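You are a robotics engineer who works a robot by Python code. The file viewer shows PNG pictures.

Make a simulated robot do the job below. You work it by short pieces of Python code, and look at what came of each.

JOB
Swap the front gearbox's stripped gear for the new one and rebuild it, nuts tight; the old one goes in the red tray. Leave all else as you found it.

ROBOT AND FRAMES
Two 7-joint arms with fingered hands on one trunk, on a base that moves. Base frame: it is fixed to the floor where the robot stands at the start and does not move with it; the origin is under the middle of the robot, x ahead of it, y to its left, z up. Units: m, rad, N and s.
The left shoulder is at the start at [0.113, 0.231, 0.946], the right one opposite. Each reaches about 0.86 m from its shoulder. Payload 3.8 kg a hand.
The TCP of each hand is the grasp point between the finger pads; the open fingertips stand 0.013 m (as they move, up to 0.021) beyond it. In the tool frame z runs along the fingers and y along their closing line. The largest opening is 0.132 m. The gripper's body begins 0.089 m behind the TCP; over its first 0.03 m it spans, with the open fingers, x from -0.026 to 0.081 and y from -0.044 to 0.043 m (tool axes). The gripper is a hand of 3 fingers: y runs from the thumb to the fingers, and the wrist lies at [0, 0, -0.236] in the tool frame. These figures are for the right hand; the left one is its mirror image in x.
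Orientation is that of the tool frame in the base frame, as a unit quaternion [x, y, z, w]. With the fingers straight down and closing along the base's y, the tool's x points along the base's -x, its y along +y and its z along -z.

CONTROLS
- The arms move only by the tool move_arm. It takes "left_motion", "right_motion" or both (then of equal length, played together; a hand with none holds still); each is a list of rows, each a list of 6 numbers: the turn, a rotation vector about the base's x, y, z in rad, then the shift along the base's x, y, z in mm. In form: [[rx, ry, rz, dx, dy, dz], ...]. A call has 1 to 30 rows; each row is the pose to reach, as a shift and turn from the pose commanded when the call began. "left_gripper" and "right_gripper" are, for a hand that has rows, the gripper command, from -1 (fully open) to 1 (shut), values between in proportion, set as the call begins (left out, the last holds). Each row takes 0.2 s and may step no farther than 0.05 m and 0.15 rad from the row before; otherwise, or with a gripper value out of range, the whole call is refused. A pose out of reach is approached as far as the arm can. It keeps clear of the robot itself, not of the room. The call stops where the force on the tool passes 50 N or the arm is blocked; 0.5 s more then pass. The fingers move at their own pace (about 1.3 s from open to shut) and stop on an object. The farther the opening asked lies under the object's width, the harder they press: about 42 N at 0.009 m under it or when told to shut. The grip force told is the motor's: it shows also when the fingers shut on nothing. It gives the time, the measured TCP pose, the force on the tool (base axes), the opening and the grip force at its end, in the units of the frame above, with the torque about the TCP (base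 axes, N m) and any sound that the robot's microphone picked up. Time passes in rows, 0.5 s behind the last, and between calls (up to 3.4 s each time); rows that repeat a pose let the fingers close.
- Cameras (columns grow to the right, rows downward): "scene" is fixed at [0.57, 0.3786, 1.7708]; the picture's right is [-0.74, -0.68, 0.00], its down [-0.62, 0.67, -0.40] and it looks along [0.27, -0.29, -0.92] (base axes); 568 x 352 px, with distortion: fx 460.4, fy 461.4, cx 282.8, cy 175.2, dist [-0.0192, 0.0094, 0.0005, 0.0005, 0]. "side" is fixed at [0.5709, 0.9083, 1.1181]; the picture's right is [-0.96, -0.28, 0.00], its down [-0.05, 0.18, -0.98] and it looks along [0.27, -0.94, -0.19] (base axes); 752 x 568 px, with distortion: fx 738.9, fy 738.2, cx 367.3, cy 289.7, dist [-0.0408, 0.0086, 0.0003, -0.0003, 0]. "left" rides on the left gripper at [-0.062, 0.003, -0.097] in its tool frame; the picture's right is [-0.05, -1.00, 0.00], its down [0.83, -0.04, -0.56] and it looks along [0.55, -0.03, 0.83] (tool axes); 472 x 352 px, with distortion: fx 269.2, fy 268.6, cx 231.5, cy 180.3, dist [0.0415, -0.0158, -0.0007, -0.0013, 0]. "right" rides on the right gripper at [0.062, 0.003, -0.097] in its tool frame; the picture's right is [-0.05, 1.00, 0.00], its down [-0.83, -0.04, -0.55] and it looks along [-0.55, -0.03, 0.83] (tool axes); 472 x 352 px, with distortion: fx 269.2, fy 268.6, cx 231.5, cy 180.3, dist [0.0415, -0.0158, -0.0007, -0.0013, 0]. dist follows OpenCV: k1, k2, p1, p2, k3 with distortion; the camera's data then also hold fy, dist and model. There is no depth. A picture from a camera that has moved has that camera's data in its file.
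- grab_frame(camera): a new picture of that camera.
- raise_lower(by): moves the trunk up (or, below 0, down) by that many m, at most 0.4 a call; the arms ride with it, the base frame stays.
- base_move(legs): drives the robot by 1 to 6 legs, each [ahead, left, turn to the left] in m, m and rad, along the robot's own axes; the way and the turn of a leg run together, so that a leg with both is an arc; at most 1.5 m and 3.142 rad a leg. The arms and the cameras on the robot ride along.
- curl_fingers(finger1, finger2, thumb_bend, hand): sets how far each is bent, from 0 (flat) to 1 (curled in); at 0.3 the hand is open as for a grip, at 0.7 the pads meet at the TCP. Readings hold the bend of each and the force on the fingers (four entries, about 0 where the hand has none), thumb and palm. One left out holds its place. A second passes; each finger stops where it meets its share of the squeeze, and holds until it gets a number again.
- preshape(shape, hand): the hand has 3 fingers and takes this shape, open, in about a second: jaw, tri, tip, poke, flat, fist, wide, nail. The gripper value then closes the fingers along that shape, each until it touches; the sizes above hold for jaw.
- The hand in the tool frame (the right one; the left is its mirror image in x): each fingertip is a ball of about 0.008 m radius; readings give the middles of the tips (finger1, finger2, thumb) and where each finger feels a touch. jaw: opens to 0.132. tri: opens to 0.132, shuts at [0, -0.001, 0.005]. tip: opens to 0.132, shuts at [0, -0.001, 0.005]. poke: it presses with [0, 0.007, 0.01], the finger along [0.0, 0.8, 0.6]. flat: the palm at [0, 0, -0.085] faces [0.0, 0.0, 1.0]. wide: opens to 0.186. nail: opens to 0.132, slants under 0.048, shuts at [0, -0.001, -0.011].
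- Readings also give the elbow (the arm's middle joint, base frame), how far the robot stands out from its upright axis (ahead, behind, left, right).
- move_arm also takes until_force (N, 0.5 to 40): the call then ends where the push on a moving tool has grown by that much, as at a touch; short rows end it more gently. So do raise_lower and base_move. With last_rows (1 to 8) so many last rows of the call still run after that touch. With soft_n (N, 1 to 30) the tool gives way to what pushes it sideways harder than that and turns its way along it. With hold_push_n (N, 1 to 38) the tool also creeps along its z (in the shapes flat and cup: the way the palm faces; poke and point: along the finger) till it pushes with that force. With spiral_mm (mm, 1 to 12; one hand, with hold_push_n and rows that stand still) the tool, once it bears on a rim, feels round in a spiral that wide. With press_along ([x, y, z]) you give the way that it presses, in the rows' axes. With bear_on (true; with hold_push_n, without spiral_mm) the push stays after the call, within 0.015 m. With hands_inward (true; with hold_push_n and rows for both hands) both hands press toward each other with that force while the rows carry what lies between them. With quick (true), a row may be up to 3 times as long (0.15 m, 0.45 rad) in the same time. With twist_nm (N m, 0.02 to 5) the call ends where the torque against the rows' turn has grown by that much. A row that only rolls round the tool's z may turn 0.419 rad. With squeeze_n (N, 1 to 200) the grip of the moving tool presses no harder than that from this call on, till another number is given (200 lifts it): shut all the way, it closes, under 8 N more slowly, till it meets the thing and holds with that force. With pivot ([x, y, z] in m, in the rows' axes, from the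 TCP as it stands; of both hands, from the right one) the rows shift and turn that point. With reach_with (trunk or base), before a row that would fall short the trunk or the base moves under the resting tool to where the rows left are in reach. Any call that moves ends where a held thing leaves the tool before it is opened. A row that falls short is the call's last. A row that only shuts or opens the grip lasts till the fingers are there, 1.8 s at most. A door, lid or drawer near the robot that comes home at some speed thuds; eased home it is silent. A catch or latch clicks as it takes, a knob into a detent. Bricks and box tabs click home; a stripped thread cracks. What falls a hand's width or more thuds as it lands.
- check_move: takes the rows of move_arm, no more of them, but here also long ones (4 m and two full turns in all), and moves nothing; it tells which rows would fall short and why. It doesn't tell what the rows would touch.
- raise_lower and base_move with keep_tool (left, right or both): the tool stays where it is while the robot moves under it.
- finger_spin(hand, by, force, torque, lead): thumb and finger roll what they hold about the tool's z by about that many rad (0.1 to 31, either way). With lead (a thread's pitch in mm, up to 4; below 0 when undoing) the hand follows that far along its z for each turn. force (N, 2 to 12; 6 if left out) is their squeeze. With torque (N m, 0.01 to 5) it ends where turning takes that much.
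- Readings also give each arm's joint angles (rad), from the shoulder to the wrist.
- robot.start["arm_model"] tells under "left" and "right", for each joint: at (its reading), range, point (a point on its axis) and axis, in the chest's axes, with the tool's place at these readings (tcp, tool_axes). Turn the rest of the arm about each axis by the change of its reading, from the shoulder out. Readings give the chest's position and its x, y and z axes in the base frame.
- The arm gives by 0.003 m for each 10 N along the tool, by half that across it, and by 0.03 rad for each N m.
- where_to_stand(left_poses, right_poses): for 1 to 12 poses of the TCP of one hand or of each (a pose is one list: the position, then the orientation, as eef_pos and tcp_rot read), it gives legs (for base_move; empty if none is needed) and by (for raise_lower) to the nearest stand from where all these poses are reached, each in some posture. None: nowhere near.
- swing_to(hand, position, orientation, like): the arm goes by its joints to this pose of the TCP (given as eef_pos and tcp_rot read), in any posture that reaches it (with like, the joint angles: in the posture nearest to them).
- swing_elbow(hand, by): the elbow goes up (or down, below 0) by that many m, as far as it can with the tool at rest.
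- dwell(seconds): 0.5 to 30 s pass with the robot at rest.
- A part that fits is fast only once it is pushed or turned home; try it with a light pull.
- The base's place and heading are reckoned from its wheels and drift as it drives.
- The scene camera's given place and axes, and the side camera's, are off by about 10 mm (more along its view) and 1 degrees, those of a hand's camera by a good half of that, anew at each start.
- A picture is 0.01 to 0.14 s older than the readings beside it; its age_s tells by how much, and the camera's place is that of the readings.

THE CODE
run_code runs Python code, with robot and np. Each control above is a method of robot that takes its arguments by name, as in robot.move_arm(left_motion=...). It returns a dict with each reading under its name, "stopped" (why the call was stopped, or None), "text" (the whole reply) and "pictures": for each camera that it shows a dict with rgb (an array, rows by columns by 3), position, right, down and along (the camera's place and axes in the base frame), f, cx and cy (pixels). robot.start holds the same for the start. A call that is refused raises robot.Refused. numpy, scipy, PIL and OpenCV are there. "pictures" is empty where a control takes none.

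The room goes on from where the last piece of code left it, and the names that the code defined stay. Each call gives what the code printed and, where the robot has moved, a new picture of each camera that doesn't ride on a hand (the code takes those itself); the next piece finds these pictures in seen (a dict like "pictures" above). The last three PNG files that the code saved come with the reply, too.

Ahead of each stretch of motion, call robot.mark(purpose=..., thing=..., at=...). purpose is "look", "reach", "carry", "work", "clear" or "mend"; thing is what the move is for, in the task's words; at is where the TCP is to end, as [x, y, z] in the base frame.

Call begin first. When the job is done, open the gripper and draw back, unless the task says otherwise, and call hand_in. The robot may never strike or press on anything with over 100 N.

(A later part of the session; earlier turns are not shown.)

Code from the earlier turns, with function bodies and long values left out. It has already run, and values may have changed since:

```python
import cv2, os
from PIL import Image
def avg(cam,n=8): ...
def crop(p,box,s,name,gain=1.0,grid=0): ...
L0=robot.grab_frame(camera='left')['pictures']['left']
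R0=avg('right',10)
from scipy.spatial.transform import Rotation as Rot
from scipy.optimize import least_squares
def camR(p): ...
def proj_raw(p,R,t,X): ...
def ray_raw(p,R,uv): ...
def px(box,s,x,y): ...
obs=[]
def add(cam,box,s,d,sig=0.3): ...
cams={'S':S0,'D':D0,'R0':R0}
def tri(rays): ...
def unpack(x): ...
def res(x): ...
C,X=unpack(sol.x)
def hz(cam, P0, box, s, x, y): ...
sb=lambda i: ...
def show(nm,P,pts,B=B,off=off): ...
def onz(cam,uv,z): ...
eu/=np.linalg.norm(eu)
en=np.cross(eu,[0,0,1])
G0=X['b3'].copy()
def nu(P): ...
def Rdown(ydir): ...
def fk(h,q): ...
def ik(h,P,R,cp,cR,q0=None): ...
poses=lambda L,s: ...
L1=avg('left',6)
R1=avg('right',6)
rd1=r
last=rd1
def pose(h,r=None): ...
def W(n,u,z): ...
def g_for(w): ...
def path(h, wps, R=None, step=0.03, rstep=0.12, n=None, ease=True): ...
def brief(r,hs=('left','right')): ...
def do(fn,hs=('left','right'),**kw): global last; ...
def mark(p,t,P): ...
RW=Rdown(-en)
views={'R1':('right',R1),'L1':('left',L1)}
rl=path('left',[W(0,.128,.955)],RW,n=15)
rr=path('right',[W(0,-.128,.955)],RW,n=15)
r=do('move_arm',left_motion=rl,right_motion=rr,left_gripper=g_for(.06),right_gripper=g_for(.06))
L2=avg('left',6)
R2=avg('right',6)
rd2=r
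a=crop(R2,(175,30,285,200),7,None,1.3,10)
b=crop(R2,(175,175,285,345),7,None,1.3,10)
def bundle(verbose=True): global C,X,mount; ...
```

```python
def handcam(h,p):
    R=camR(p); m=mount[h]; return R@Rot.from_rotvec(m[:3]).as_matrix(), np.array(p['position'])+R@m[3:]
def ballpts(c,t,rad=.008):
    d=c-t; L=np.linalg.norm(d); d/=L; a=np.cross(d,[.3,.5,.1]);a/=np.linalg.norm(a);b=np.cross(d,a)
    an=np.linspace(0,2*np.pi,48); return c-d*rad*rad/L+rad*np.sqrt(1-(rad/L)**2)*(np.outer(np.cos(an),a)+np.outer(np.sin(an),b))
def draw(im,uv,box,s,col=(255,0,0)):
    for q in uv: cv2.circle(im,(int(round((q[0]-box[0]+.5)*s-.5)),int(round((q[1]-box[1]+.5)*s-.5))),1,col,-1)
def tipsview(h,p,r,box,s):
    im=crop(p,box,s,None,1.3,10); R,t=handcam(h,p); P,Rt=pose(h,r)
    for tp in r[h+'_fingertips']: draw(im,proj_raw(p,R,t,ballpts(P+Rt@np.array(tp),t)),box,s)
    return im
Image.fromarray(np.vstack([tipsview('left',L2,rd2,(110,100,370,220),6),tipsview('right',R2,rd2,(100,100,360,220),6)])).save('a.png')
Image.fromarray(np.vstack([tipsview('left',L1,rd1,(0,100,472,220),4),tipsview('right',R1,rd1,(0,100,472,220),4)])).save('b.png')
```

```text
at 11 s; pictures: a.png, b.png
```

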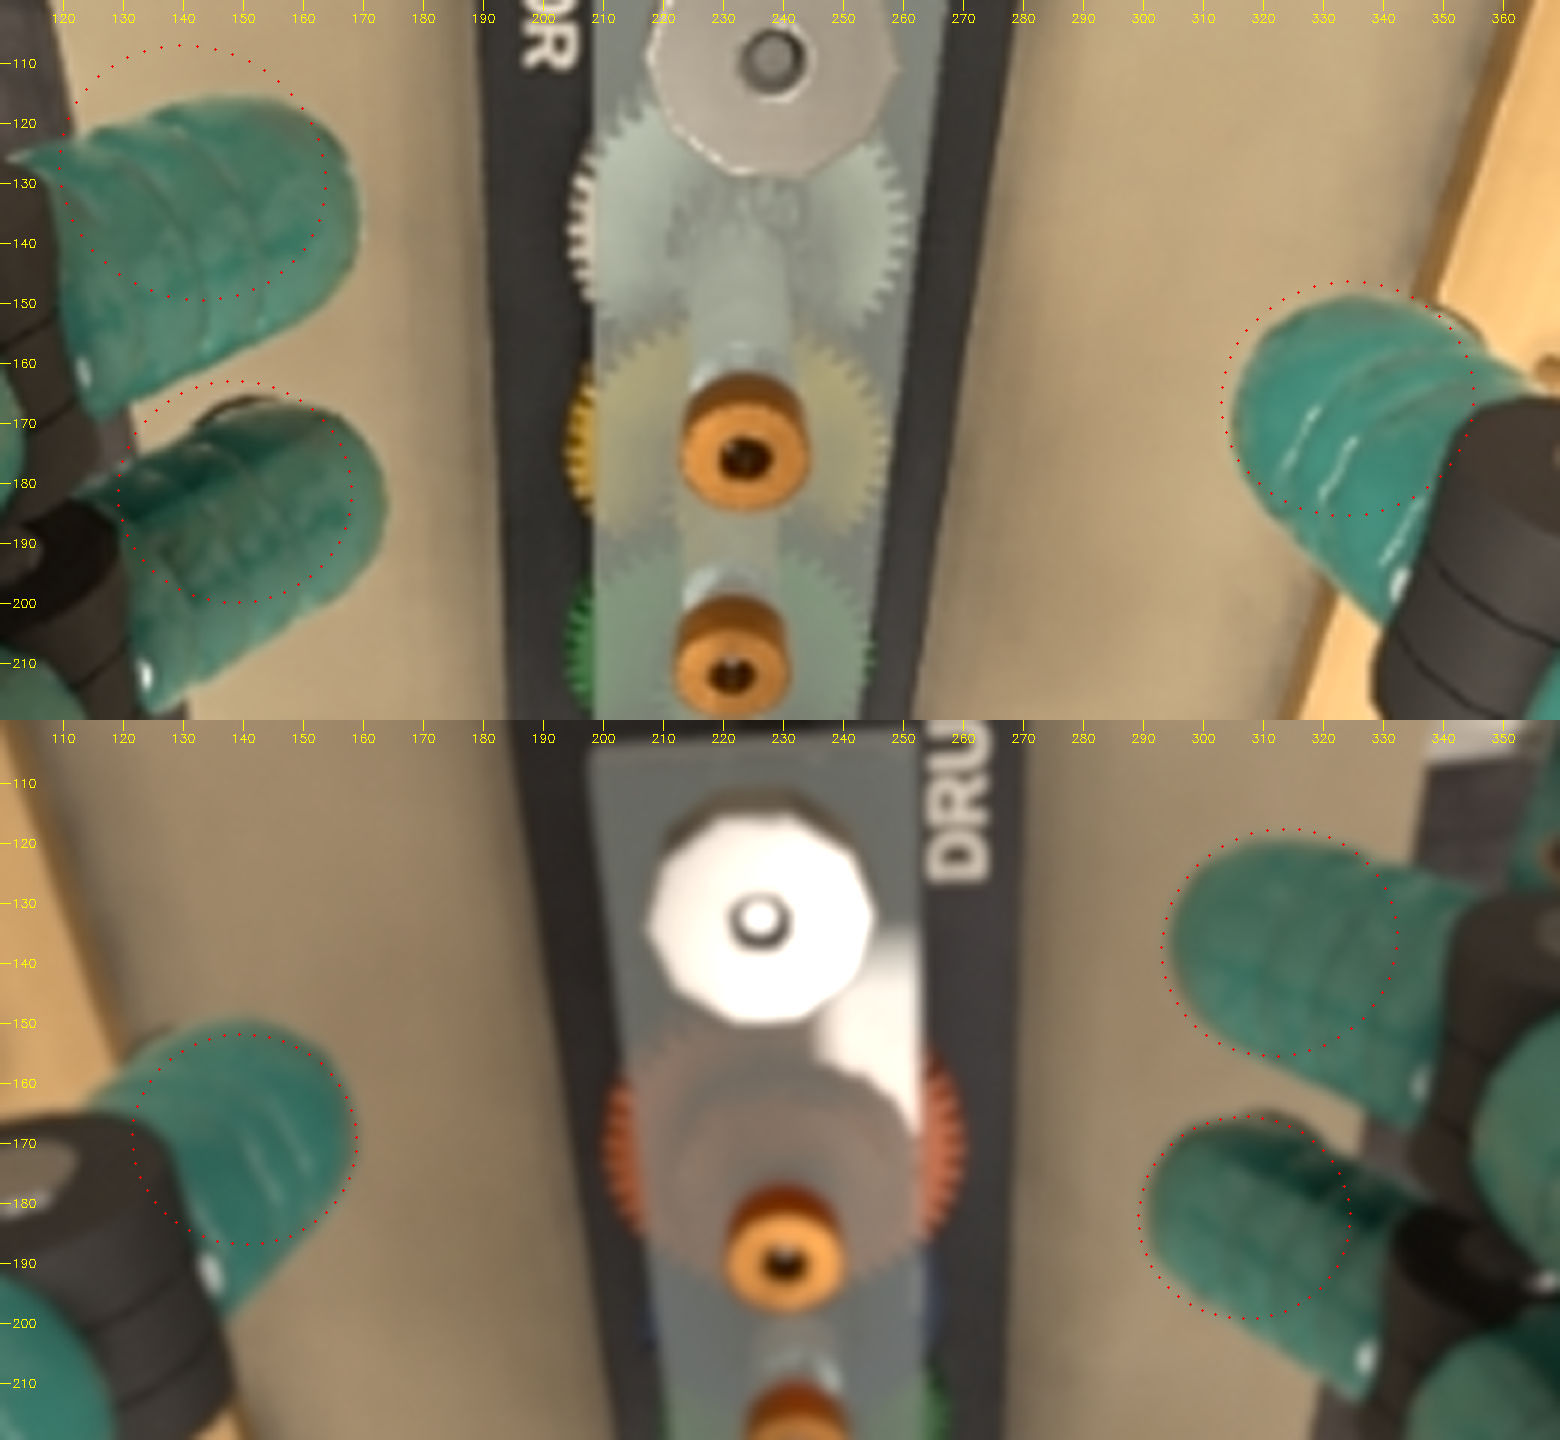

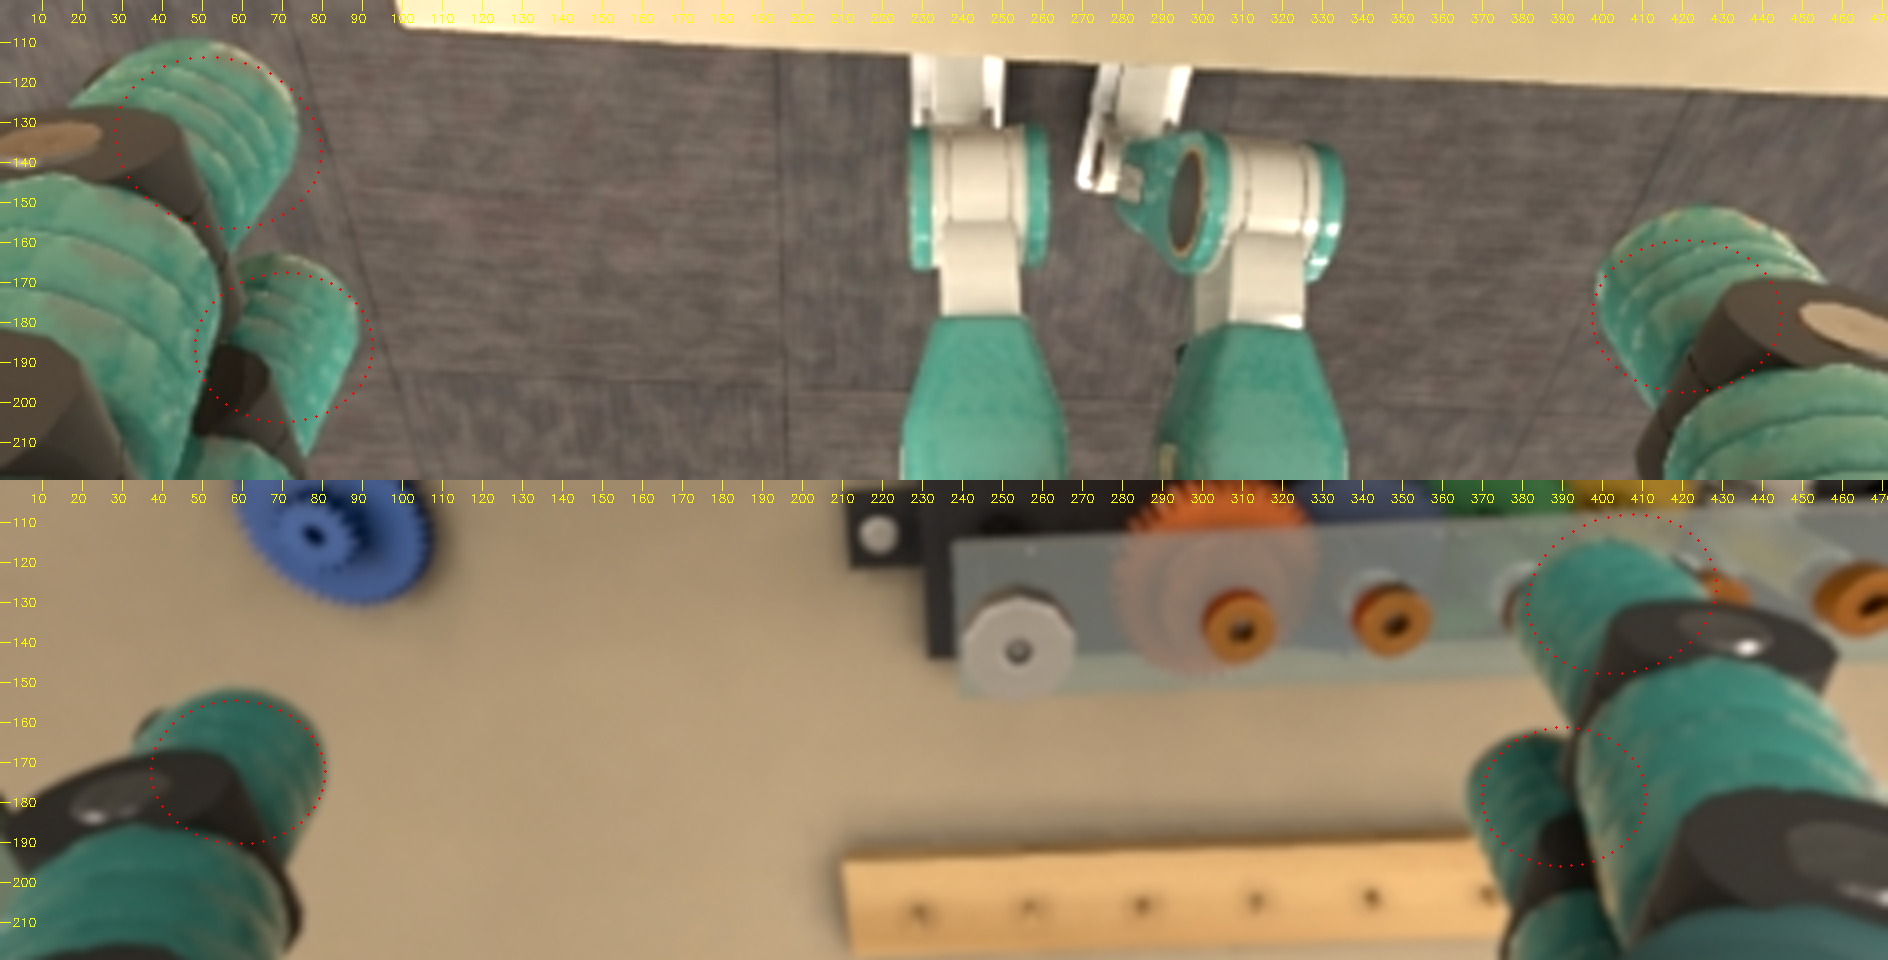

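```python
for h,p,r in [('left',robot.start['pictures']['left'],robot.start),('left',L0,robot.start),('left',L1,rd1),('left',L2,rd2),('right',robot.start['pictures']['right'],robot.start),('right',R0,robot.start),('right',R1,rd1),('right',R2,rd2)]:
    P,R=pose(h,r); print(h,R.T@(p['position']-P),(R.T@camR(p)).T.ravel())
for i in range(3):
    p=robot.grab_frame(camera='left')['pictures']['left']; print(p['position'],p['along'],p['right'])
print(rd2['left_eef_pos'],rd2['left_tcp_rot'])
```

```text
left [-0.062  0.004 -0.097] [-0.0516 -0.9987 -0.001   0.831  -0.0424 -0.5546  0.5538 -0.0294  0.8321]
left [-0.062  0.004 -0.097] [-0.0516 -0.9987 -0.001   0.831  -0.0424 -0.5546  0.5538 -0.0294  0.8321]
left [-0.0646  0.0041 -0.0975] [-0.0517 -0.9987 -0.0001  0.8312 -0.043  -0.5542  0.5535 -0.0287  0.8324]
left [-0.0614  0.0013 -0.097 ] [-0.0506 -0.9987  0.002   0.8295 -0.0431 -0.5569  0.5562 -0.0265  0.8306]
right [ 0.0613  0.0026 -0.0979] [-0.0502  0.9987  0.0001 -0.8315 -0.0417 -0.5539 -0.5532 -0.0279  0.8326]
right [ 0.0613  0.0026 -0.0979] [-0.0502  0.9987  0.0001 -0.8315 -0.0417 -0.5539 -0.5532 -0.0279  0.8326]
right [ 0.0611  0.0036 -0.0965] [-0.0514  0.9987  0.0002 -0.8301 -0.0426 -0.556  -0.5552 -0.0287  0.8312]
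right [ 0.0628  0.004  -0.0976] [-0.0503  0.9987  0.0006 -0.8308 -0.0415 -0.555  -0.5543 -0.0284  0.8318]
[0.8097 0.2497 1.0513] [-0.1456 -0.5384 -0.8301] [ 0.9644 -0.2644  0.0024]
[0.8097 0.2497 1.0513] [-0.1456 -0.5384 -0.8301] [ 0.9644 -0.2644  0.0024]
[0.8097 0.2497 1.0513] [-0.1456 -0.5384 -0.8301] [ 0.9644 -0.2644  0.0024]
[0.7921, 0.1908, 0.9544] [-0.586, 0.81, -0.002, 0.001]
at 11 s; pictures: none, as the robot has not moved
```

```python
from scipy.ndimage import map_coordinates, gaussian_filter1d
def orth(M):
    U,_,Vt=np.linalg.svd(M); return U@Vt
NOM={'left':(orth(np.array([[-0.051,-0.9987,0],[0.831,-0.0425,-0.555],[0.5543,-0.0283,0.8318]]).T),np.array([-.062,.003,-.097])),
     'right':(orth(np.array([[-0.051,0.9987,0],[-0.831,-0.0425,-0.555],[-0.5543,-0.0283,0.8318]]).T),np.array([.062,.003,-.097]))}
def tipedge(p,c,ang0,span=65,rr=(10,30)):
    f=p['f32']; T=f[...,1]-f[...,0]; out=[]
    for a in np.radians(np.linspace(ang0-span,ang0+span,11)):
        s=np.arange(rr[0],rr[1],.1); d=np.array([np.cos(a),-np.sin(a)]); q=np.array(c)+np.outer(s,d)
        v=gaussian_filter1d(map_coordinates(T,[q[:,1],q[:,0]],order=1),6); out.append(q[np.argmin(np.gradient(v))])
    return np.array(out)
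tipobs=[]
for v,r,L in [('L2',rd2,[((149,136),30),((155,184),30),((335,168),140)]),('R2',rd2,[((313,137),160),((308,182),155),((140,168),45)]),
              ('L1',rd1,[((50,130),60),((69,182),50),((421,171),125)]),('R1',rd1,[((401,134),130),((385,180),140),((59,171),55)])]:
    h='left' if v[0]=='L' else 'right'
    for tp,(c,a) in zip(r[h+'_fingertips'],L): tipobs.append((v,h,np.array(tp),tipedge(cams[v],c,a,span=55 if v[1]=='1' else 65)))
def toolcam(h,m=None):
    m=mount[h] if m is None else m; R,t=NOM[h]; return R@Rot.from_rotvec(m[:3]).as_matrix(),t+R@m[3:]
def tipres(v,h,tp,e,m,rad):
    R,t=toolcam(h,m); d=ray_raw(cams[v],R,e); return np.linalg.norm(np.cross(d,tp-t),axis=1)-rad
for v,h,tp,e in tipobs: print(v,np.round(1000*tipres(v,h,tp,e,mount[h],.008),1))
reads={'L1':rd1,'R1':rd1,'L2':rd2,'R2':rd2,'R0':robot.start}
def bundle(verbose=True):
    global C,X,mount,TP
    names=sorted({o[1] for o in obs}); hv=[c for c in cams if c[0] in 'LR']; base={}
    for c in hv:
        h='left' if c[0]=='L' else 'right'; P,R=pose(h,reads[c]); Rn,tn=NOM[h]
        R2_=camR(cams[c])@Rn.T; Rm=orth(R+R2_); base[c]=(h,Rm,(P+cams[c]['position']-Rm@tn)/2)
    o1=28+6*len(hv); o2=o1+3*len(tipobs)
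    def unpack(x):
        Cc={};T={}; Rf=Rot.from_euler('z',x[26]).as_matrix(); tf=np.r_[x[24:26],0]; c0=np.array([.75,.07,0])
        for c in cams:
            i={'S':0,'D':1,'L':2,'R':3}[c[0]]
            if c in hv:
                h,Rt,P=base[c]; e=x[28+6*hv.index(c):34+6*hv.index(c)]; Rt=Rot.from_rotvec(e[:3]).as_matrix()@Rt; P=P+e[3:]
                Rc,tc=toolcam(h,x[6*i:6*i+6]); R=Rt@Rc; t=P+Rt@tc; T[c]=(P,Rt)
            else:
                R=camR(cams[c]); t=cams[c]['position']+R@x[6*i+3:6*i+6]; R=R@Rot.from_rotvec(x[6*i:6*i+3]).as_matrix()
            if c in('S','D','R0'): R=Rf@R; t=Rf@(t-c0)+c0+tf
            Cc[c]=(R,t)
        return Cc,{n:x[o2+3*i:o2+3+3*i] for i,n in enumerate(names)},T
    byc={c:[o for o in obs if o[0]==c] for c in cams}
    def res(x):
        Cc,Xx,_=unpack(x); r=[]
        for c,os_ in byc.items():
            if os_: r+=list(((proj_raw(cams[c],*Cc[c],np.array([Xx[o[1]] for o in os_]))-np.array([o[2] for o in os_]))/np.array([[o[3]] for o in os_])).ravel()*1.5)
        for i in range(4):
            f=0.55 if i>1 else 1
            r+=list(x[6*i:6*i+3]/(.01*f))+list(x[6*i+3:6*i+6]/(np.array([.006,.006,.012])*f))
        r+=list(x[24:28]/[.01,.01,.015,.0005])
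        r+=list(x[28:o1]/np.tile([.0012]*3+[.0006]*3,len(hv)))+list(x[o1:o2]/.0005)
        for j,(v,h,tp,e) in enumerate(tipobs):
            i=2 if h=='left' else 3; r+=list(tipres(v,h,tp+x[o1+3*j:o1+3*j+3],e,x[6*i:6*i+6],.008+x[27])/.0004)
        for grp in (['b1','b2','b3','b4','b5'],['nM','nD'],['sM','sD'],['h1','h2','h3','h4','h5'],['p1','p2','p3','p4','p5','p6','p7','p8'],['cFM','cFD','cBM'],['snM','snD'],['sb1','sb3','sb5']):
            z=np.array([Xx[g][2] for g in grp]); r+=list((z-z.mean())/.0002)
        return np.array(r)
    Xi={n:X[n] if n in X else tri([(cams[c]['position'],ray_raw(cams[c],camR(cams[c]),uv)[0]) for c,k,uv,s in obs if k==n]) for n in names}
    sol=least_squares(res,np.r_[np.zeros(o2),np.concatenate([Xi[n] for n in names])],x_scale=.001,loss='soft_l1',f_scale=2)
    C,X,TP=unpack(sol.x); mount={'left':sol.x[12:18],'right':sol.x[18:24]}
    sd=np.sqrt(np.diag(np.linalg.inv(sol.jac.T@sol.jac)))
    print('cost',sol.cost,len(sol.fun)-len(sol.x)); print(sol.x[:24].reshape(4,6),sol.x[24:28]); print(sd[12:24].reshape(2,6))
    print({c:np.round(sol.x[28+6*i:34+6*i]*1000,1) for i,c in enumerate(hv)})
    if verbose:
        for i,n in enumerate(names): print(n,nu(X[n]),np.round(1000*sd[o2+3*i:][:3],1))
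    print({c:nu(TP[c][0]) for c in TP})
bundle()
```

```text
L2 [ 1.4  1.3  1.   0.8  0.5  0.1 -0.2 -0.7 -1.1 -1.7 -2.2]
L2 [ 0.8  1.   0.9  0.9  0.9  0.8  0.6  0.4 -0.  -0.5 -0.9]
L2 [-0.2 -0.1 -0.  -0.   0.   0.2  0.2  0.2  0.3  0.5  0.8]
R2 [-1.2 -0.7 -0.4 -0.1  0.1  0.4  0.4  0.4  0.2  0.3  0.4]
R2 [-0.8 -0.5 -0.1  0.3  0.4  0.4  0.3  0.2  0.4  0.5  0.2]
R2 [-1.  -1.1 -1.2 -0.7 -0.4 -0.2 -0.   0.2  0.5  0.6  0.8]
L1 [-0.3 -0.9 -1.7 -1.8 -2.  -2.3 -2.3 -0.5 -0.5 -0.7 -0.8]
L1 [ 0.2  0.2  0.   0.3  0.2  0.2 -1.2 -1.9 -2.1  0.2 -0.1]
L1 [ 1.4  1.4  0.9  0.3  0.5  0.3  0.  -0.1  0.2  0.1 -0.3]
R1 [-2.  -1.6 -1.4 -1.  -0.9 -0.7 -0.4  0.5  0.7  0.8  1. ]
R1 [-0.2  0.5  0.7  1.   1.1  1.3  1.5  1.7  1.7  1.6  1.6]
R1 [-0.9 -0.6 -0.2  0.4  0.7  0.9  1.1  1.5  1.7  1.8  1.9]
cost 111.29638001077079 319
[[-0.003  -0.0006  0.0135  0.003   0.0111 -0.01  ]
 [-0.0062  0.0011 -0.0141 -0.0033 -0.0005  0.0119]
 [-0.0111  0.005   0.0086 -0.0057 -0.      0.0076]
 [-0.0053  0.0027 -0.003   0.0025  0.0018 -0.0032]] [ 0.0056  0.0037 -0.0003 -0.0001]
[[0.0015 0.0019 0.0019 0.0004 0.0003 0.0005]
 [0.0014 0.0017 0.0018 0.0004 0.0003 0.0006]]
{'R0': array([-0.4, -0. ,  0.1,  0.1, -0. , -0. ]), 'L1': array([ 0.1, -0.1, -0.2,  0.1,  0.5,  0. ]), 'R1': array([ 0.4, -0.1, -0.8,  0.2, -0.2, -0. ]), 'L2': array([-0.3,  0.1,  1. , -0.2, -0.3,  0.2]), 'R2': array([ 0.3,  0.2, -0.1, -0.1, -0. , -0.1])}
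b1 [0.0021 0.0773 0.8811] [0.4 0.4 0.7]
b2 [0.0021 0.0423 0.8811] [0.4 0.4 0.6]
b3 [0.0021 0.0073 0.8811] [0.4 0.4 0.6]
b4 [ 0.0021 -0.0277  0.8811] [0.4 0.4 0.6]
b5 [ 0.002  -0.0628  0.8811] [0.4 0.4 0.6]
cBM [0.0407 0.1516 0.8095] [0.7 1.  0.9]
cFD [-0.037  -0.1374  0.8096] [0.7 1.1 0.9]
cFM [-0.038   0.1519  0.8095] [0.6 1.  0.8]
g [-0.0075 -0.3052  0.8191] [0.7 0.9 0.9]
h1 [ 0.2476 -0.0907  0.8187] [0.8 0.8 0.9]
h2 [ 0.2477 -0.1306  0.8187] [0.8 0.8 0.9]
h3 [ 0.2477 -0.1707  0.8187] [0.8 0.8 0.9]
h4 [ 0.2476 -0.2109  0.8186] [0.9 0.9 0.9]
h5 [ 0.2476 -0.2509  0.8187] [0.9 1.  0.9]
nD [ 0.002  -0.1149  0.8871] [0.4 0.4 0.6]
nM [0.0021 0.1292 0.8873] [0.4 0.4 0.7]
p1 [0.138  0.1347 0.8151] [0.7 0.6 0.8]
p2 [0.1385 0.0948 0.8152] [0.6 0.6 0.8]
p3 [0.1386 0.0545 0.8152] [0.7 0.7 0.8]
p4 [0.1388 0.0147 0.8152] [0.7 0.7 0.8]
p5 [ 0.1388 -0.0253  0.8152] [0.7 0.7 0.8]
p6 [ 0.1388 -0.065   0.8151] [0.6 0.6 0.8]
p7 [ 0.1394 -0.1051  0.8152] [0.6 0.6 0.8]
p8 [ 0.1396 -0.1448  0.8153] [0.7 0.7 0.8]
sD [ 0.0019 -0.1501  0.8066] [0.5 0.5 0.8]
sM [0.0021 0.1638 0.8066] [0.5 0.5 0.9]
sb1 [0.3162 0.2171 1.0108] [1.3 1.2 0.9]
sb3 [0.3163 0.1472 1.0108] [1.2 1.2 0.9]
sb5 [0.3166 0.0771 1.0107] [1.1 1.2 0.9]
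snD [0.3169 0.0252 1.0164] [1.1 1.2 0.9]
snM [0.3171 0.269  1.0164] [1.4 1.2 0.9]
ssM [0.3161 0.3045 0.9368] [1.4 1.3 1. ]
tc [-0.102  -0.4511  0.8012] [1.1 1.9 1.1]
{'R0': array([-0.2539, -0.3363,  1.0105]), 'L1': array([-0.0404,  0.1886,  1.0314]), 'R1': array([-0.046 , -0.1366,  1.0105]), 'L2': array([0.0021, 0.1281, 0.9546]), 'R2': array([ 0.0007, -0.1278,  0.9552])}
at 11 s; pictures: none, as the robot has not moved
```

```python
G0=X['b3'].copy(); eu=X['nM']-X['nD']; eu[2]=0; eu/=np.linalg.norm(eu); en=np.cross(eu,[0,0,1]); RW=Rdown(-en)
est={'left':TP['L2'],'right':TP['R2']}
def path(h,wps,R=None,step=0.03,rstep=0.12,n=None,ease=True,hold=0):
    P0,R0_=est[h]; pts=np.array([P0]+[np.array(w,float) for w in wps])
    rv=np.zeros(3) if R is None else Rot.from_matrix(R@R0_.T).as_rotvec()
    s=np.r_[0,np.cumsum(np.linalg.norm(np.diff(pts,axis=0),axis=1)+1e-9)]
    k=1.25 if ease else 1
    if n is None: n=int(max(1,np.ceil(k*s[-1]/step),np.ceil(k*np.linalg.norm(rv)/rstep)))
    t=np.arange(1,n+1)/n
    if ease and n>2: t=0.5*t+0.5*(3*t*t-2*t**3)
    rows=[[float(v) for v in np.r_[rv*a,1000*(np.array([np.interp(a*s[-1],s,pts[:,j]) for j in range(3)])-P0)]] for a in t]
    return rows+[rows[-1]]*hold
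def mv(left=None,right=None,**kw):
    hs=[h for h,m in (('left',left),('right',right)) if m is not None]
    if left is not None: kw['left_motion']=left
    if right is not None: kw['right_motion']=right
    r=do('move_arm',hs=hs,**kw)
    for h,m in (('left',left),('right',right)):
        if m is None: continue
        P,R=est[h]; e=np.array(m[-1]); Pn=P+e[3:]/1000; Rn=Rot.from_rotvec(e[:3]).as_matrix()@R
        Pm,Rm=pose(h,r)
        if r['stopped'] or np.linalg.norm(Pm-Pn)>.004 or 'hold_push_n' in kw or 'soft_n' in kw: est[h]=(Pm,Rm); print('  est from reading')
        else: est[h]=(Pn,Rn)
        print('  est',h,nu(est[h][0]))
    return r
mark('reach','nuts',W(.002,-.122,.8885))
r=mv(left=path('left',[W(.002,.122,.915),W(.002,.122,.8885)],RW,n=6),right=path('right',[W(.002,-.122,.915),W(.002,-.122,.8885)],RW,n=6),left_gripper=g_for(.042),right_gripper=g_for(.042))
L3=avg('left',6);R3=avg('right',6); rd3=r; D3=avg('side',6)
Image.fromarray(np.hstack([crop(L3,(120,40,360,352),3,None,1.2,20),crop(R3,(110,40,350,352),3,None,1.4,20)])).save('a.png')
_=crop(D3,(310,280,520,440),7,'b.png',1.6,10)
```

```text
t 13.0 stopped: None
  left nuz [0.0004 0.1219 0.8904] rot [ 0.002  0.003 -0.003] F [0.7 0.2 0.1] M [-0.    0.01 -0.03] open 0.0415 grip 0.0 ff [0.0, 0.0, 0.0, 0.0, 0.0, 0.0] tips [[-0.0122, 0.0291, 0.005], [0.0119, 0.0298, 0.0048], [-0.0004, -0.0297, 0.0047]]
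  right nuz [ 0.002  -0.1223  0.8865] rot [-0.     0.003  0.007] F [ 0.1  0.  -0.1] M [-0.02 -0.02  0.  ] open 0.0412 grip 0.1 ff [0.0, 0.0, 0.0, 0.1, 0.0, 0.0] tips [[0.012, 0.0293, 0.0052], [-0.0125, 0.0291, 0.0051], [-0.0001, -0.03, 0.0045]]
  extra {"left joints allow a turn about the tool's z of": [4.363, -1.92], "right joints allow a turn about the tool's z of": [4.887, -1.222]}
  est left [0.002  0.122  0.8885]
  est right [ 0.002  -0.122   0.8885]
at 13 s; pictures: scene, side, a.png, b.png
```

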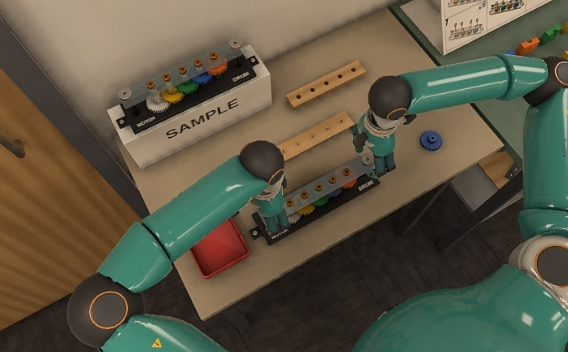

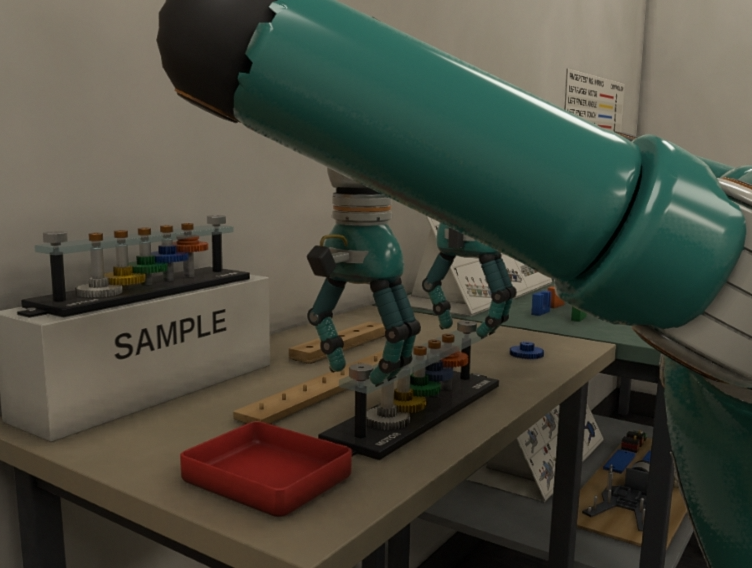

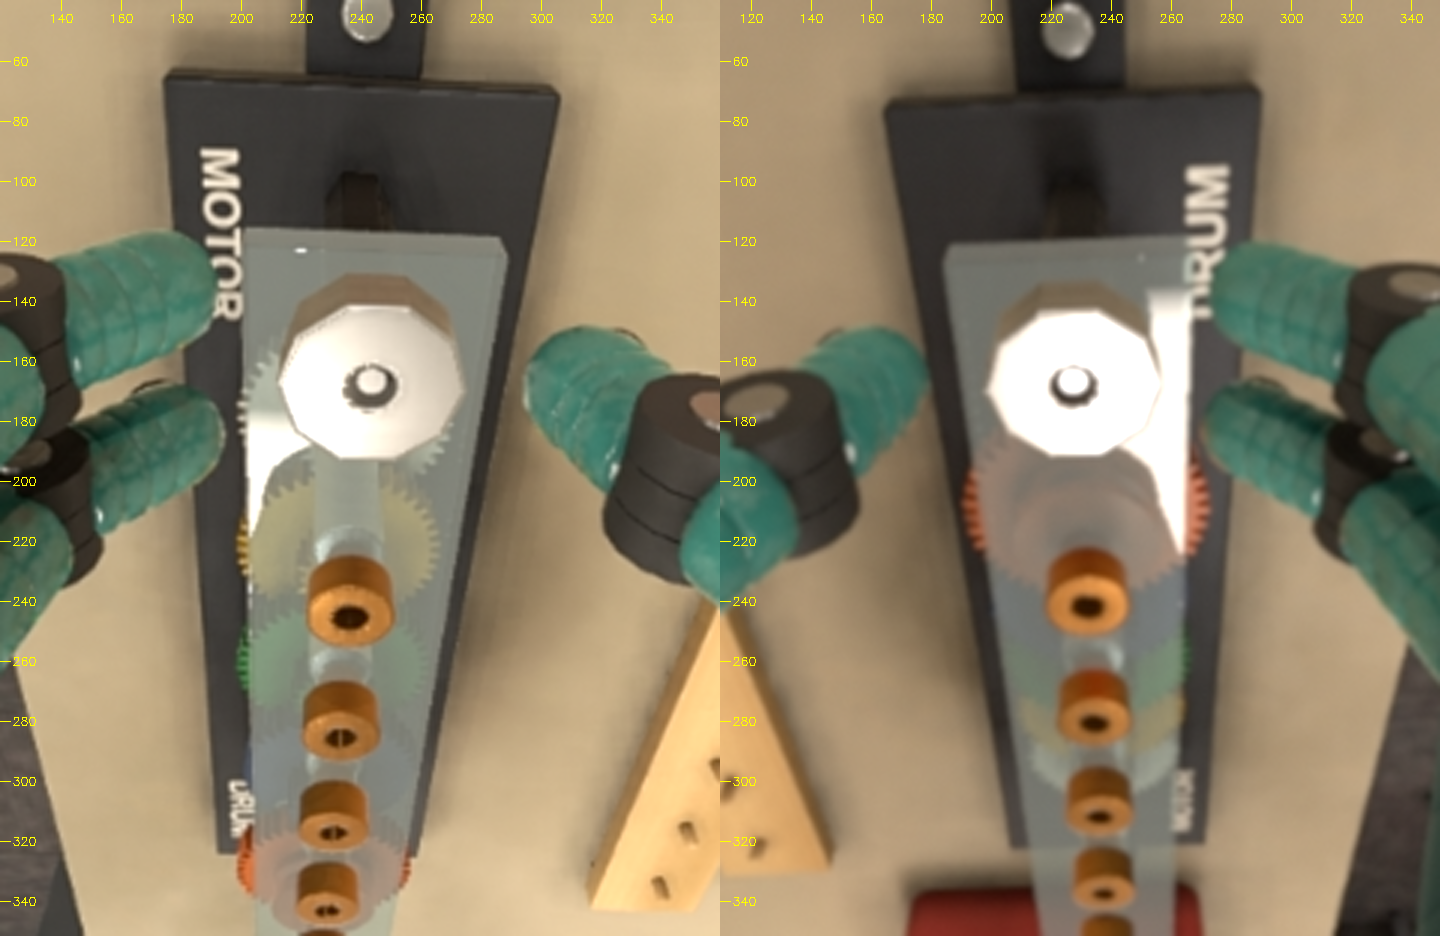

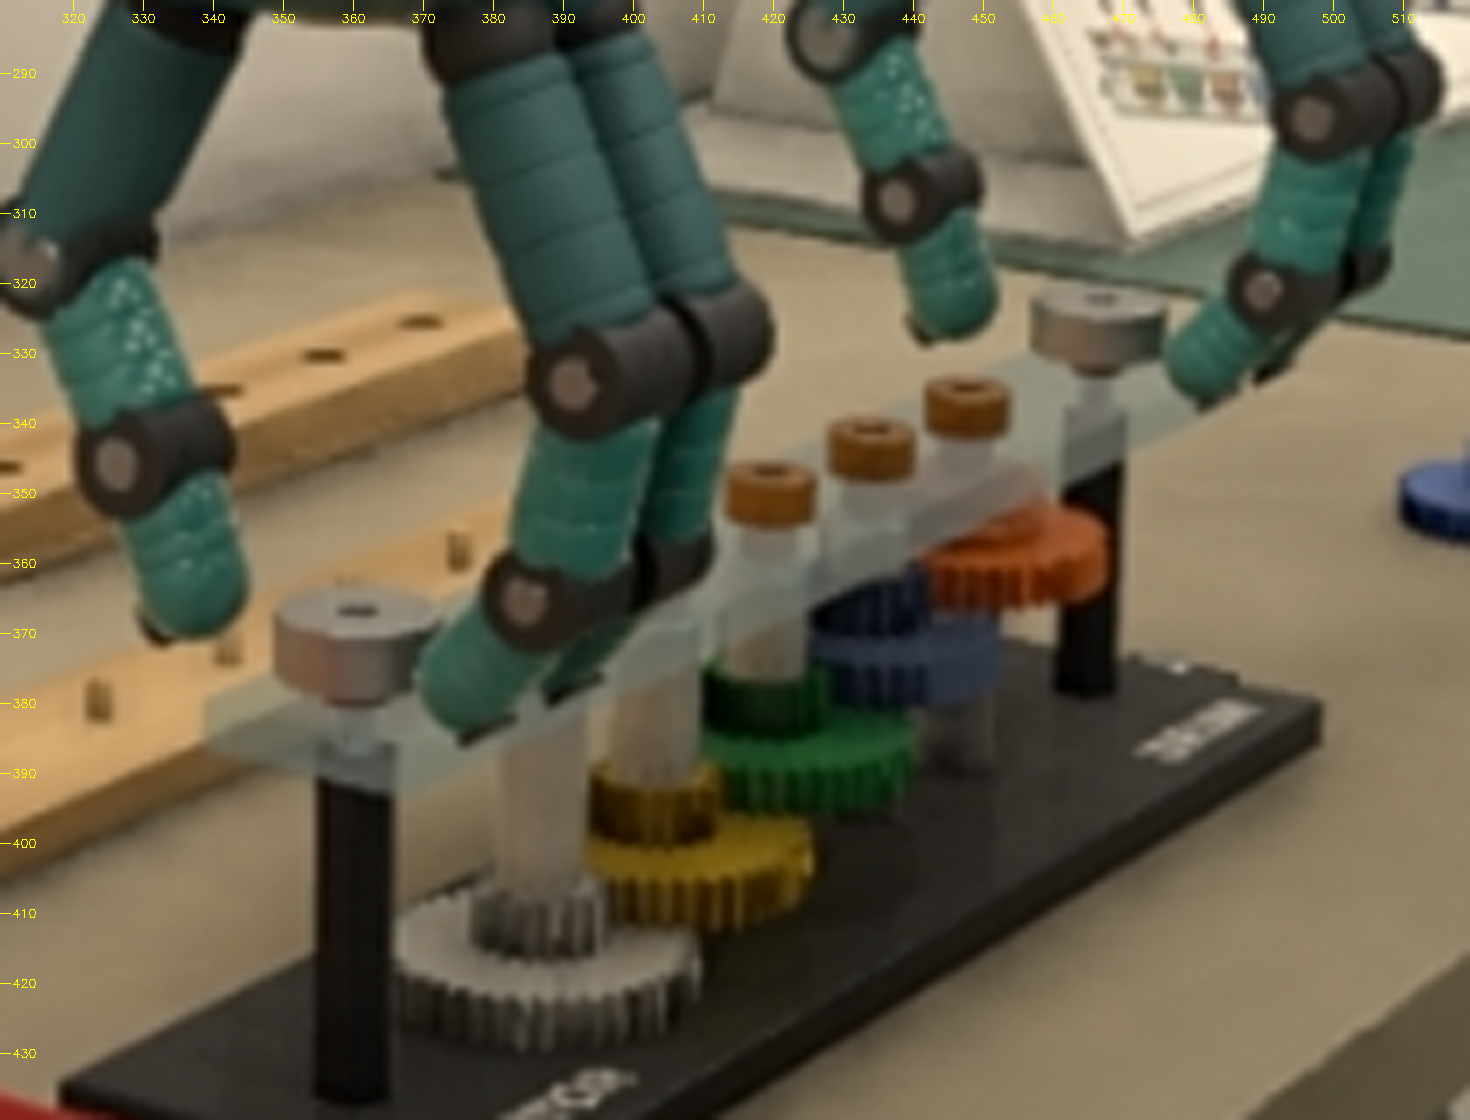

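```python
def pnp(h,p,r,pts,show=True):
    # pts: list of (3D point, pixel). returns true TCP pose; orientation held near the readings
    P,R=pose(h,r); Rn,tn=NOM[h]; R=orth(R+camR(p)@Rn.T); P=(P+p['position']-R@tn)/2; Rc,tc=toolcam(h)
    A=np.array([a for a,b in pts]);B=np.array([b for a,b in pts])
    def f(x):
        Rt=Rot.from_rotvec(x[:3]).as_matrix()@R
        return np.r_[(proj_raw(p,Rt@Rc,P+x[3:]+Rt@tc,A)-B).ravel()/.25,x[:3]/.0015,x[3:]/.001]
    s=least_squares(f,np.zeros(6),x_scale=.001); Rt=Rot.from_rotvec(s.x[:3]).as_matrix()@R; Pt=P+s.x[3:]
    if show: print(h,'pnp',nu(Pt),np.round(Rot.from_matrix(Rt@RW.T).as_rotvec()@np.array([en,eu,[0,0,1]]).T,4),'res px',np.round(s.fun[:-6]*.25,1))
    return Pt,Rt
bl=((120,40),3); br=((110-240,40),3)
pl=pnp('left',L3,rd3,[(X[k],px(*bl,*v)) for k,v in dict(nM=(371,385),b1=(350,617),b2=(341,738),b3=(333,833),b4=(327,910),sM=(367,14)).items()])
pr=pnp('right',R3,rd3,[(X[k],px(*br,*v)) for k,v in dict(nD=(1074,386),b5=(1088,606),b4=(1094,722),b3=(1099,816),b2=(1103,893),sD=(1068,31)).items()])
for h,(P,R),k in (('left',pl,'nM'),('right',pr,'nD')): print(h,R.T@(X[k]-P))
```

```text
left pnp [0.     0.1219 0.8898] [ 0.0038  0.0044 -0.0028] res px [ 0.1  0.4  0.1 -0.2 -0.1 -0.3  0.1 -0.  -0.   0.3 -0.2 -0.1]
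right pnp [ 0.0008 -0.1215  0.8871] [-0.0011  0.0035  0.006 ] res px [-0.1  0.  -0.1 -0.1  0.   0.2 -0.  -0.   0.1 -0.1  0.2 -0. ]
left [-0.0001  0.0001  0.0025]
right [ 0.0007  0.0009 -0.    ]
at 13 s; pictures: none, as the robot has not moved
```

```python
est['left']=pl; est['right']=pr
mark('work','nut at the drum end',W(.001,-.122,.888))
r=robot.finger_spin(hand='right',by=-6.3,force=10,lead=-1.0); last=r; print(r['text'])
R4=avg('right',4); D4=avg('side',6)
crop(R4,(110,40,350,352),3,'a.png',1.4,20)
Image.fromarray(np.hstack([crop(D3,(435,295,505,355),10,None,1.6,10),crop(D4,(435,295,505,355),10,None,1.6,10)])).save('b.png')
```

```text
time: 22.7
left_eef_pos: [0.7935, 0.1907, 0.8905]
left_tcp_rot: [-0.585, 0.811, 0.002, 0.0]
left_wrist_force: [0.1, 0.1, -0.1]
left_mean force: [0.05, 0.05, 0.05]
left_moment: [0.03, 0.0, -0.03]
left_opening: 0.0415
left_gripper_force: 0.0
left_shape: tip
left_bend: [0.57, 0.57, 0.57]
left_finger forces: [0.1, 0.0, 0.0, 0.1, 0.0, 0.0]
left_fingertips: [[-0.0122, 0.0291, 0.005], [0.0119, 0.0298, 0.0048], [-0.0004, -0.0297, 0.0047]]
left_joint angles: [2.499, 1.084, -1.696, 1.965, -1.173, 1.365, 1.307]
left_elbow: [0.7834, 0.4827, 1.1798]
right_eef_pos: [0.718, -0.0416, 0.886]
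right_tcp_rot: [-0.588, 0.809, 0.005, -0.003]
right_wrist_force: [0.8, 0.3, 0.5]
right_mean force: [0.15, -0.21, -0.14]
right_moment: [0.04, 0.06, -0.01]
right_opening: 0.0219
right_gripper_force: 10.1
right_shape: tip
right_bend: [0.63, 0.63, 0.64]
right_finger forces: [4.3, 4.2, 0.1, 0.0, 9.0, 0.1]
right_fingertips: [[0.0114, 0.0196, 0.0049], [-0.0121, 0.0198, 0.0048], [-0.0003, -0.0189, 0.0042]]
right_touch: [[0.0097, 0.0189, 0.0143], [-0.0119, 0.0196, 0.0141], [0.0001, -0.0119, 0.0044]]
right_joint angles: [2.077, 1.215, -1.196, 2.028, 1.812, -1.655, -1.833]
right_elbow: [0.5353, -0.2742, 1.0927]
trunk travel left (down, up): [-0.326, 0.156]
robot x, y, heading: [0.335, 0.2414, -0.311]
stands out: [0.523, 0.283, 0.44, 0.49]
chest position: [0.3803, 0.2244, 1.0267]
chest axes: [[0.8174, -0.2626, -0.5128], [0.3059, 0.9521, 0.0], [0.4882, -0.1569, 0.8585]]
fingers rolled: 0.0
strokes: 0
stopped: the jaws are shut, and hold nothing
at 23 s; pictures: scene, side, a.png, b.png
```

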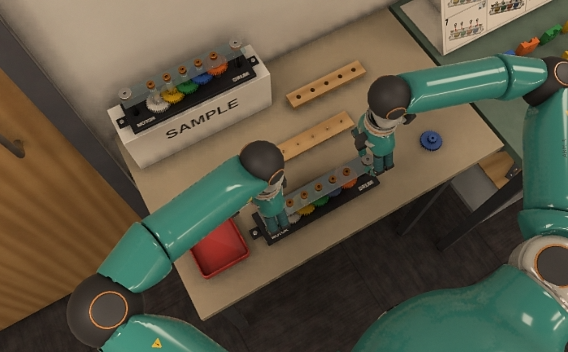

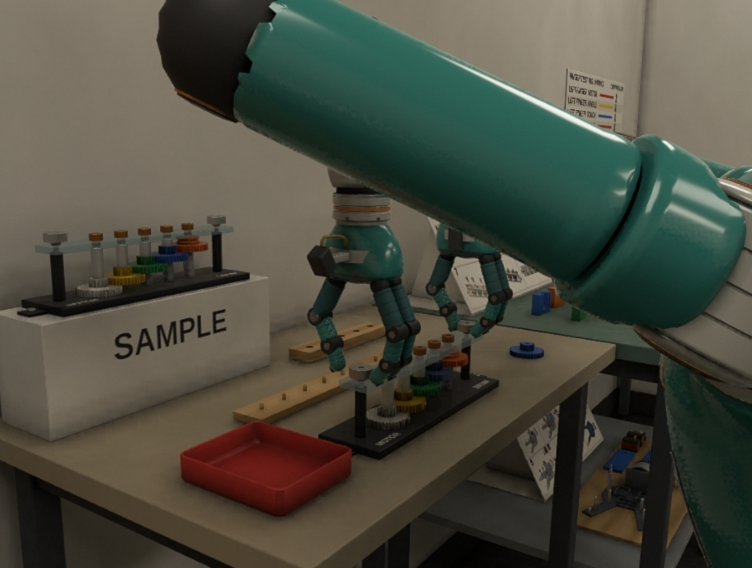

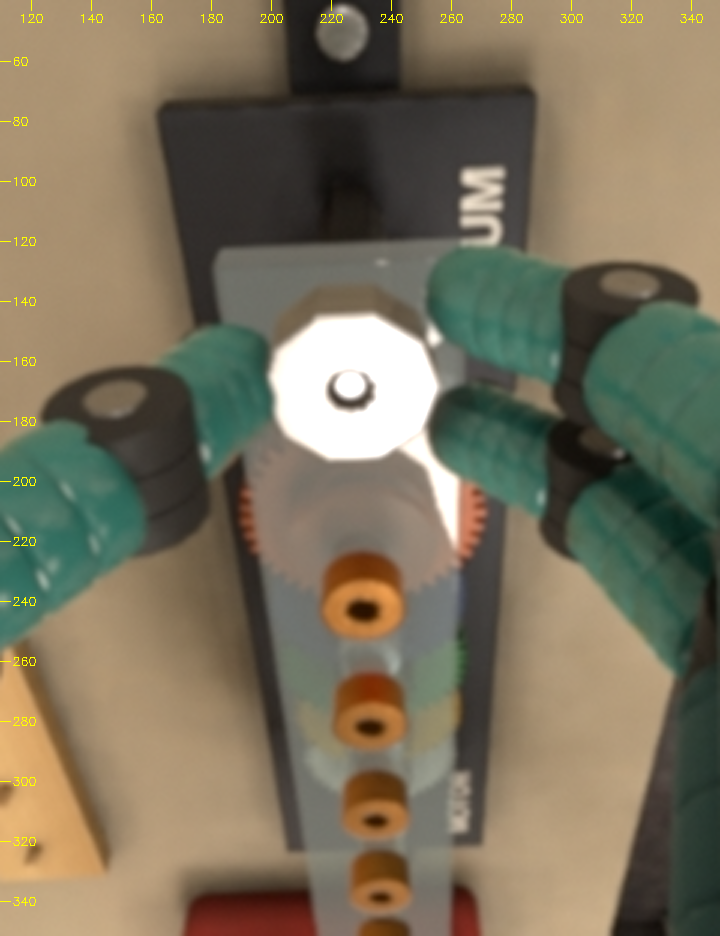

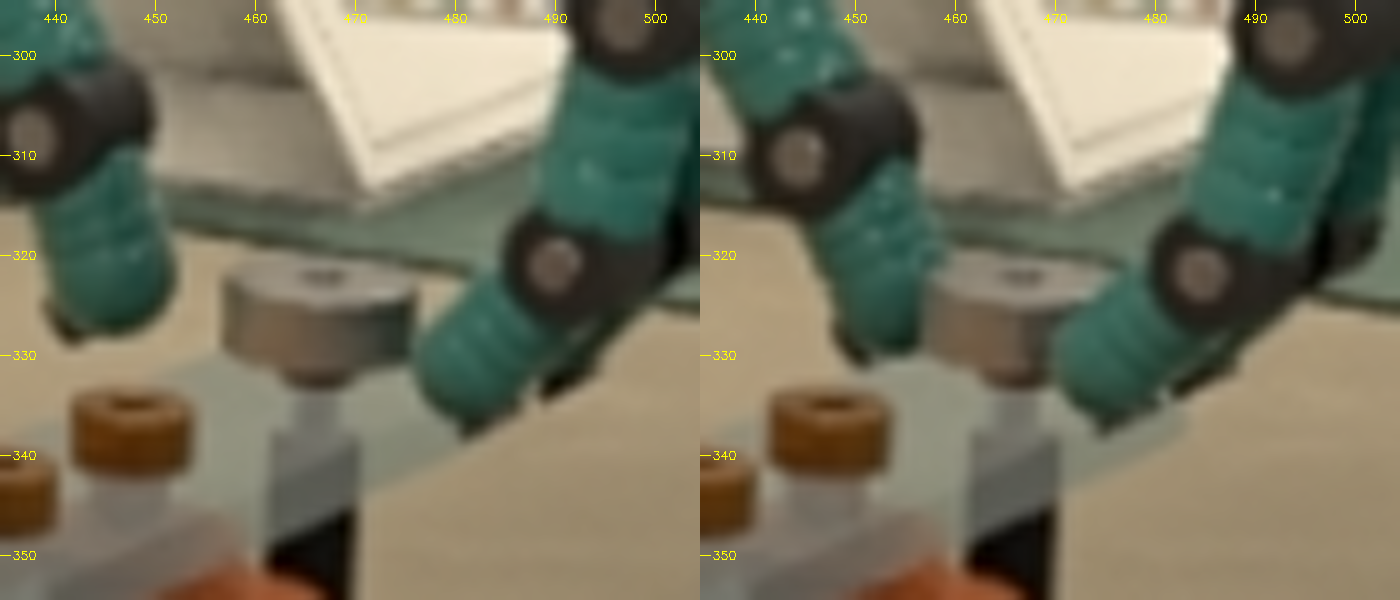

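```python
est['right']=(W(.0012,-.1217,.8866),est['right'][1])
mark('mend','nut at the drum end',W(.0015,-.122,.8895))
r=mv(right=path('right',[W(.0015,-.122,.8895)],RW,n=2),right_gripper=g_for(.030))
mark('work','nut at the drum end',W(.0015,-.122,.890))
r=robot.finger_spin(hand='right',by=-6.3,force=10,lead=-1.0); last=r; brief(r,['right'])
R4=avg('right',4); D4=avg('side',6)
crop(R4,(110,40,350,352),3,'a.png',1.4,20)
Image.fromarray(np.hstack([crop(D3,(435,295,505,355),10,None,1.6,10),crop(D4,(435,295,505,355),10,None,1.6,10)])).save('b.png')
```

```text
t 24.0 stopped: None
  right nuz [ 0.0019 -0.1227  0.8881] rot [-0.003  0.01  -0.003] F [0.4 0.1 1.1] M [ 0.01 -0.01 -0.01] open 0.028 grip 0.0 ff [0.0, 0.0, 0.0, 0.0, 0.0, 0.0] tips [[0.012, 0.0228, 0.0057], [-0.0127, 0.0223, 0.006], [-0.0011, -0.0215, 0.0035]]
  extra {"right joints allow a turn about the tool's z of": [4.887, -1.222]}
  est right [ 0.0015 -0.122   0.8895]
t 56.0 stopped: None
  right nuz [ 0.0011 -0.1218  0.8888] rot [0.003 0.01  0.017] F [-0.5  0.6 -0.8] M [0.   0.03 0.  ] open 0.0234 grip 0.1 ff [0.0, 0.2, 0.0, 0.0, 0.0, 0.1] tips [[0.0123, 0.0199, 0.0063], [-0.0123, 0.0201, 0.0053], [0.0005, -0.0213, 0.0042]]
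  extra {'left_mean force': [-0.06, -0.03, 0.08], 'right_mean force': [0.06, 0.11, -0.44], 'fingers rolled': -6.301, 'strokes': 3}
at 56 s; pictures: scene, side, a.png, b.png
```

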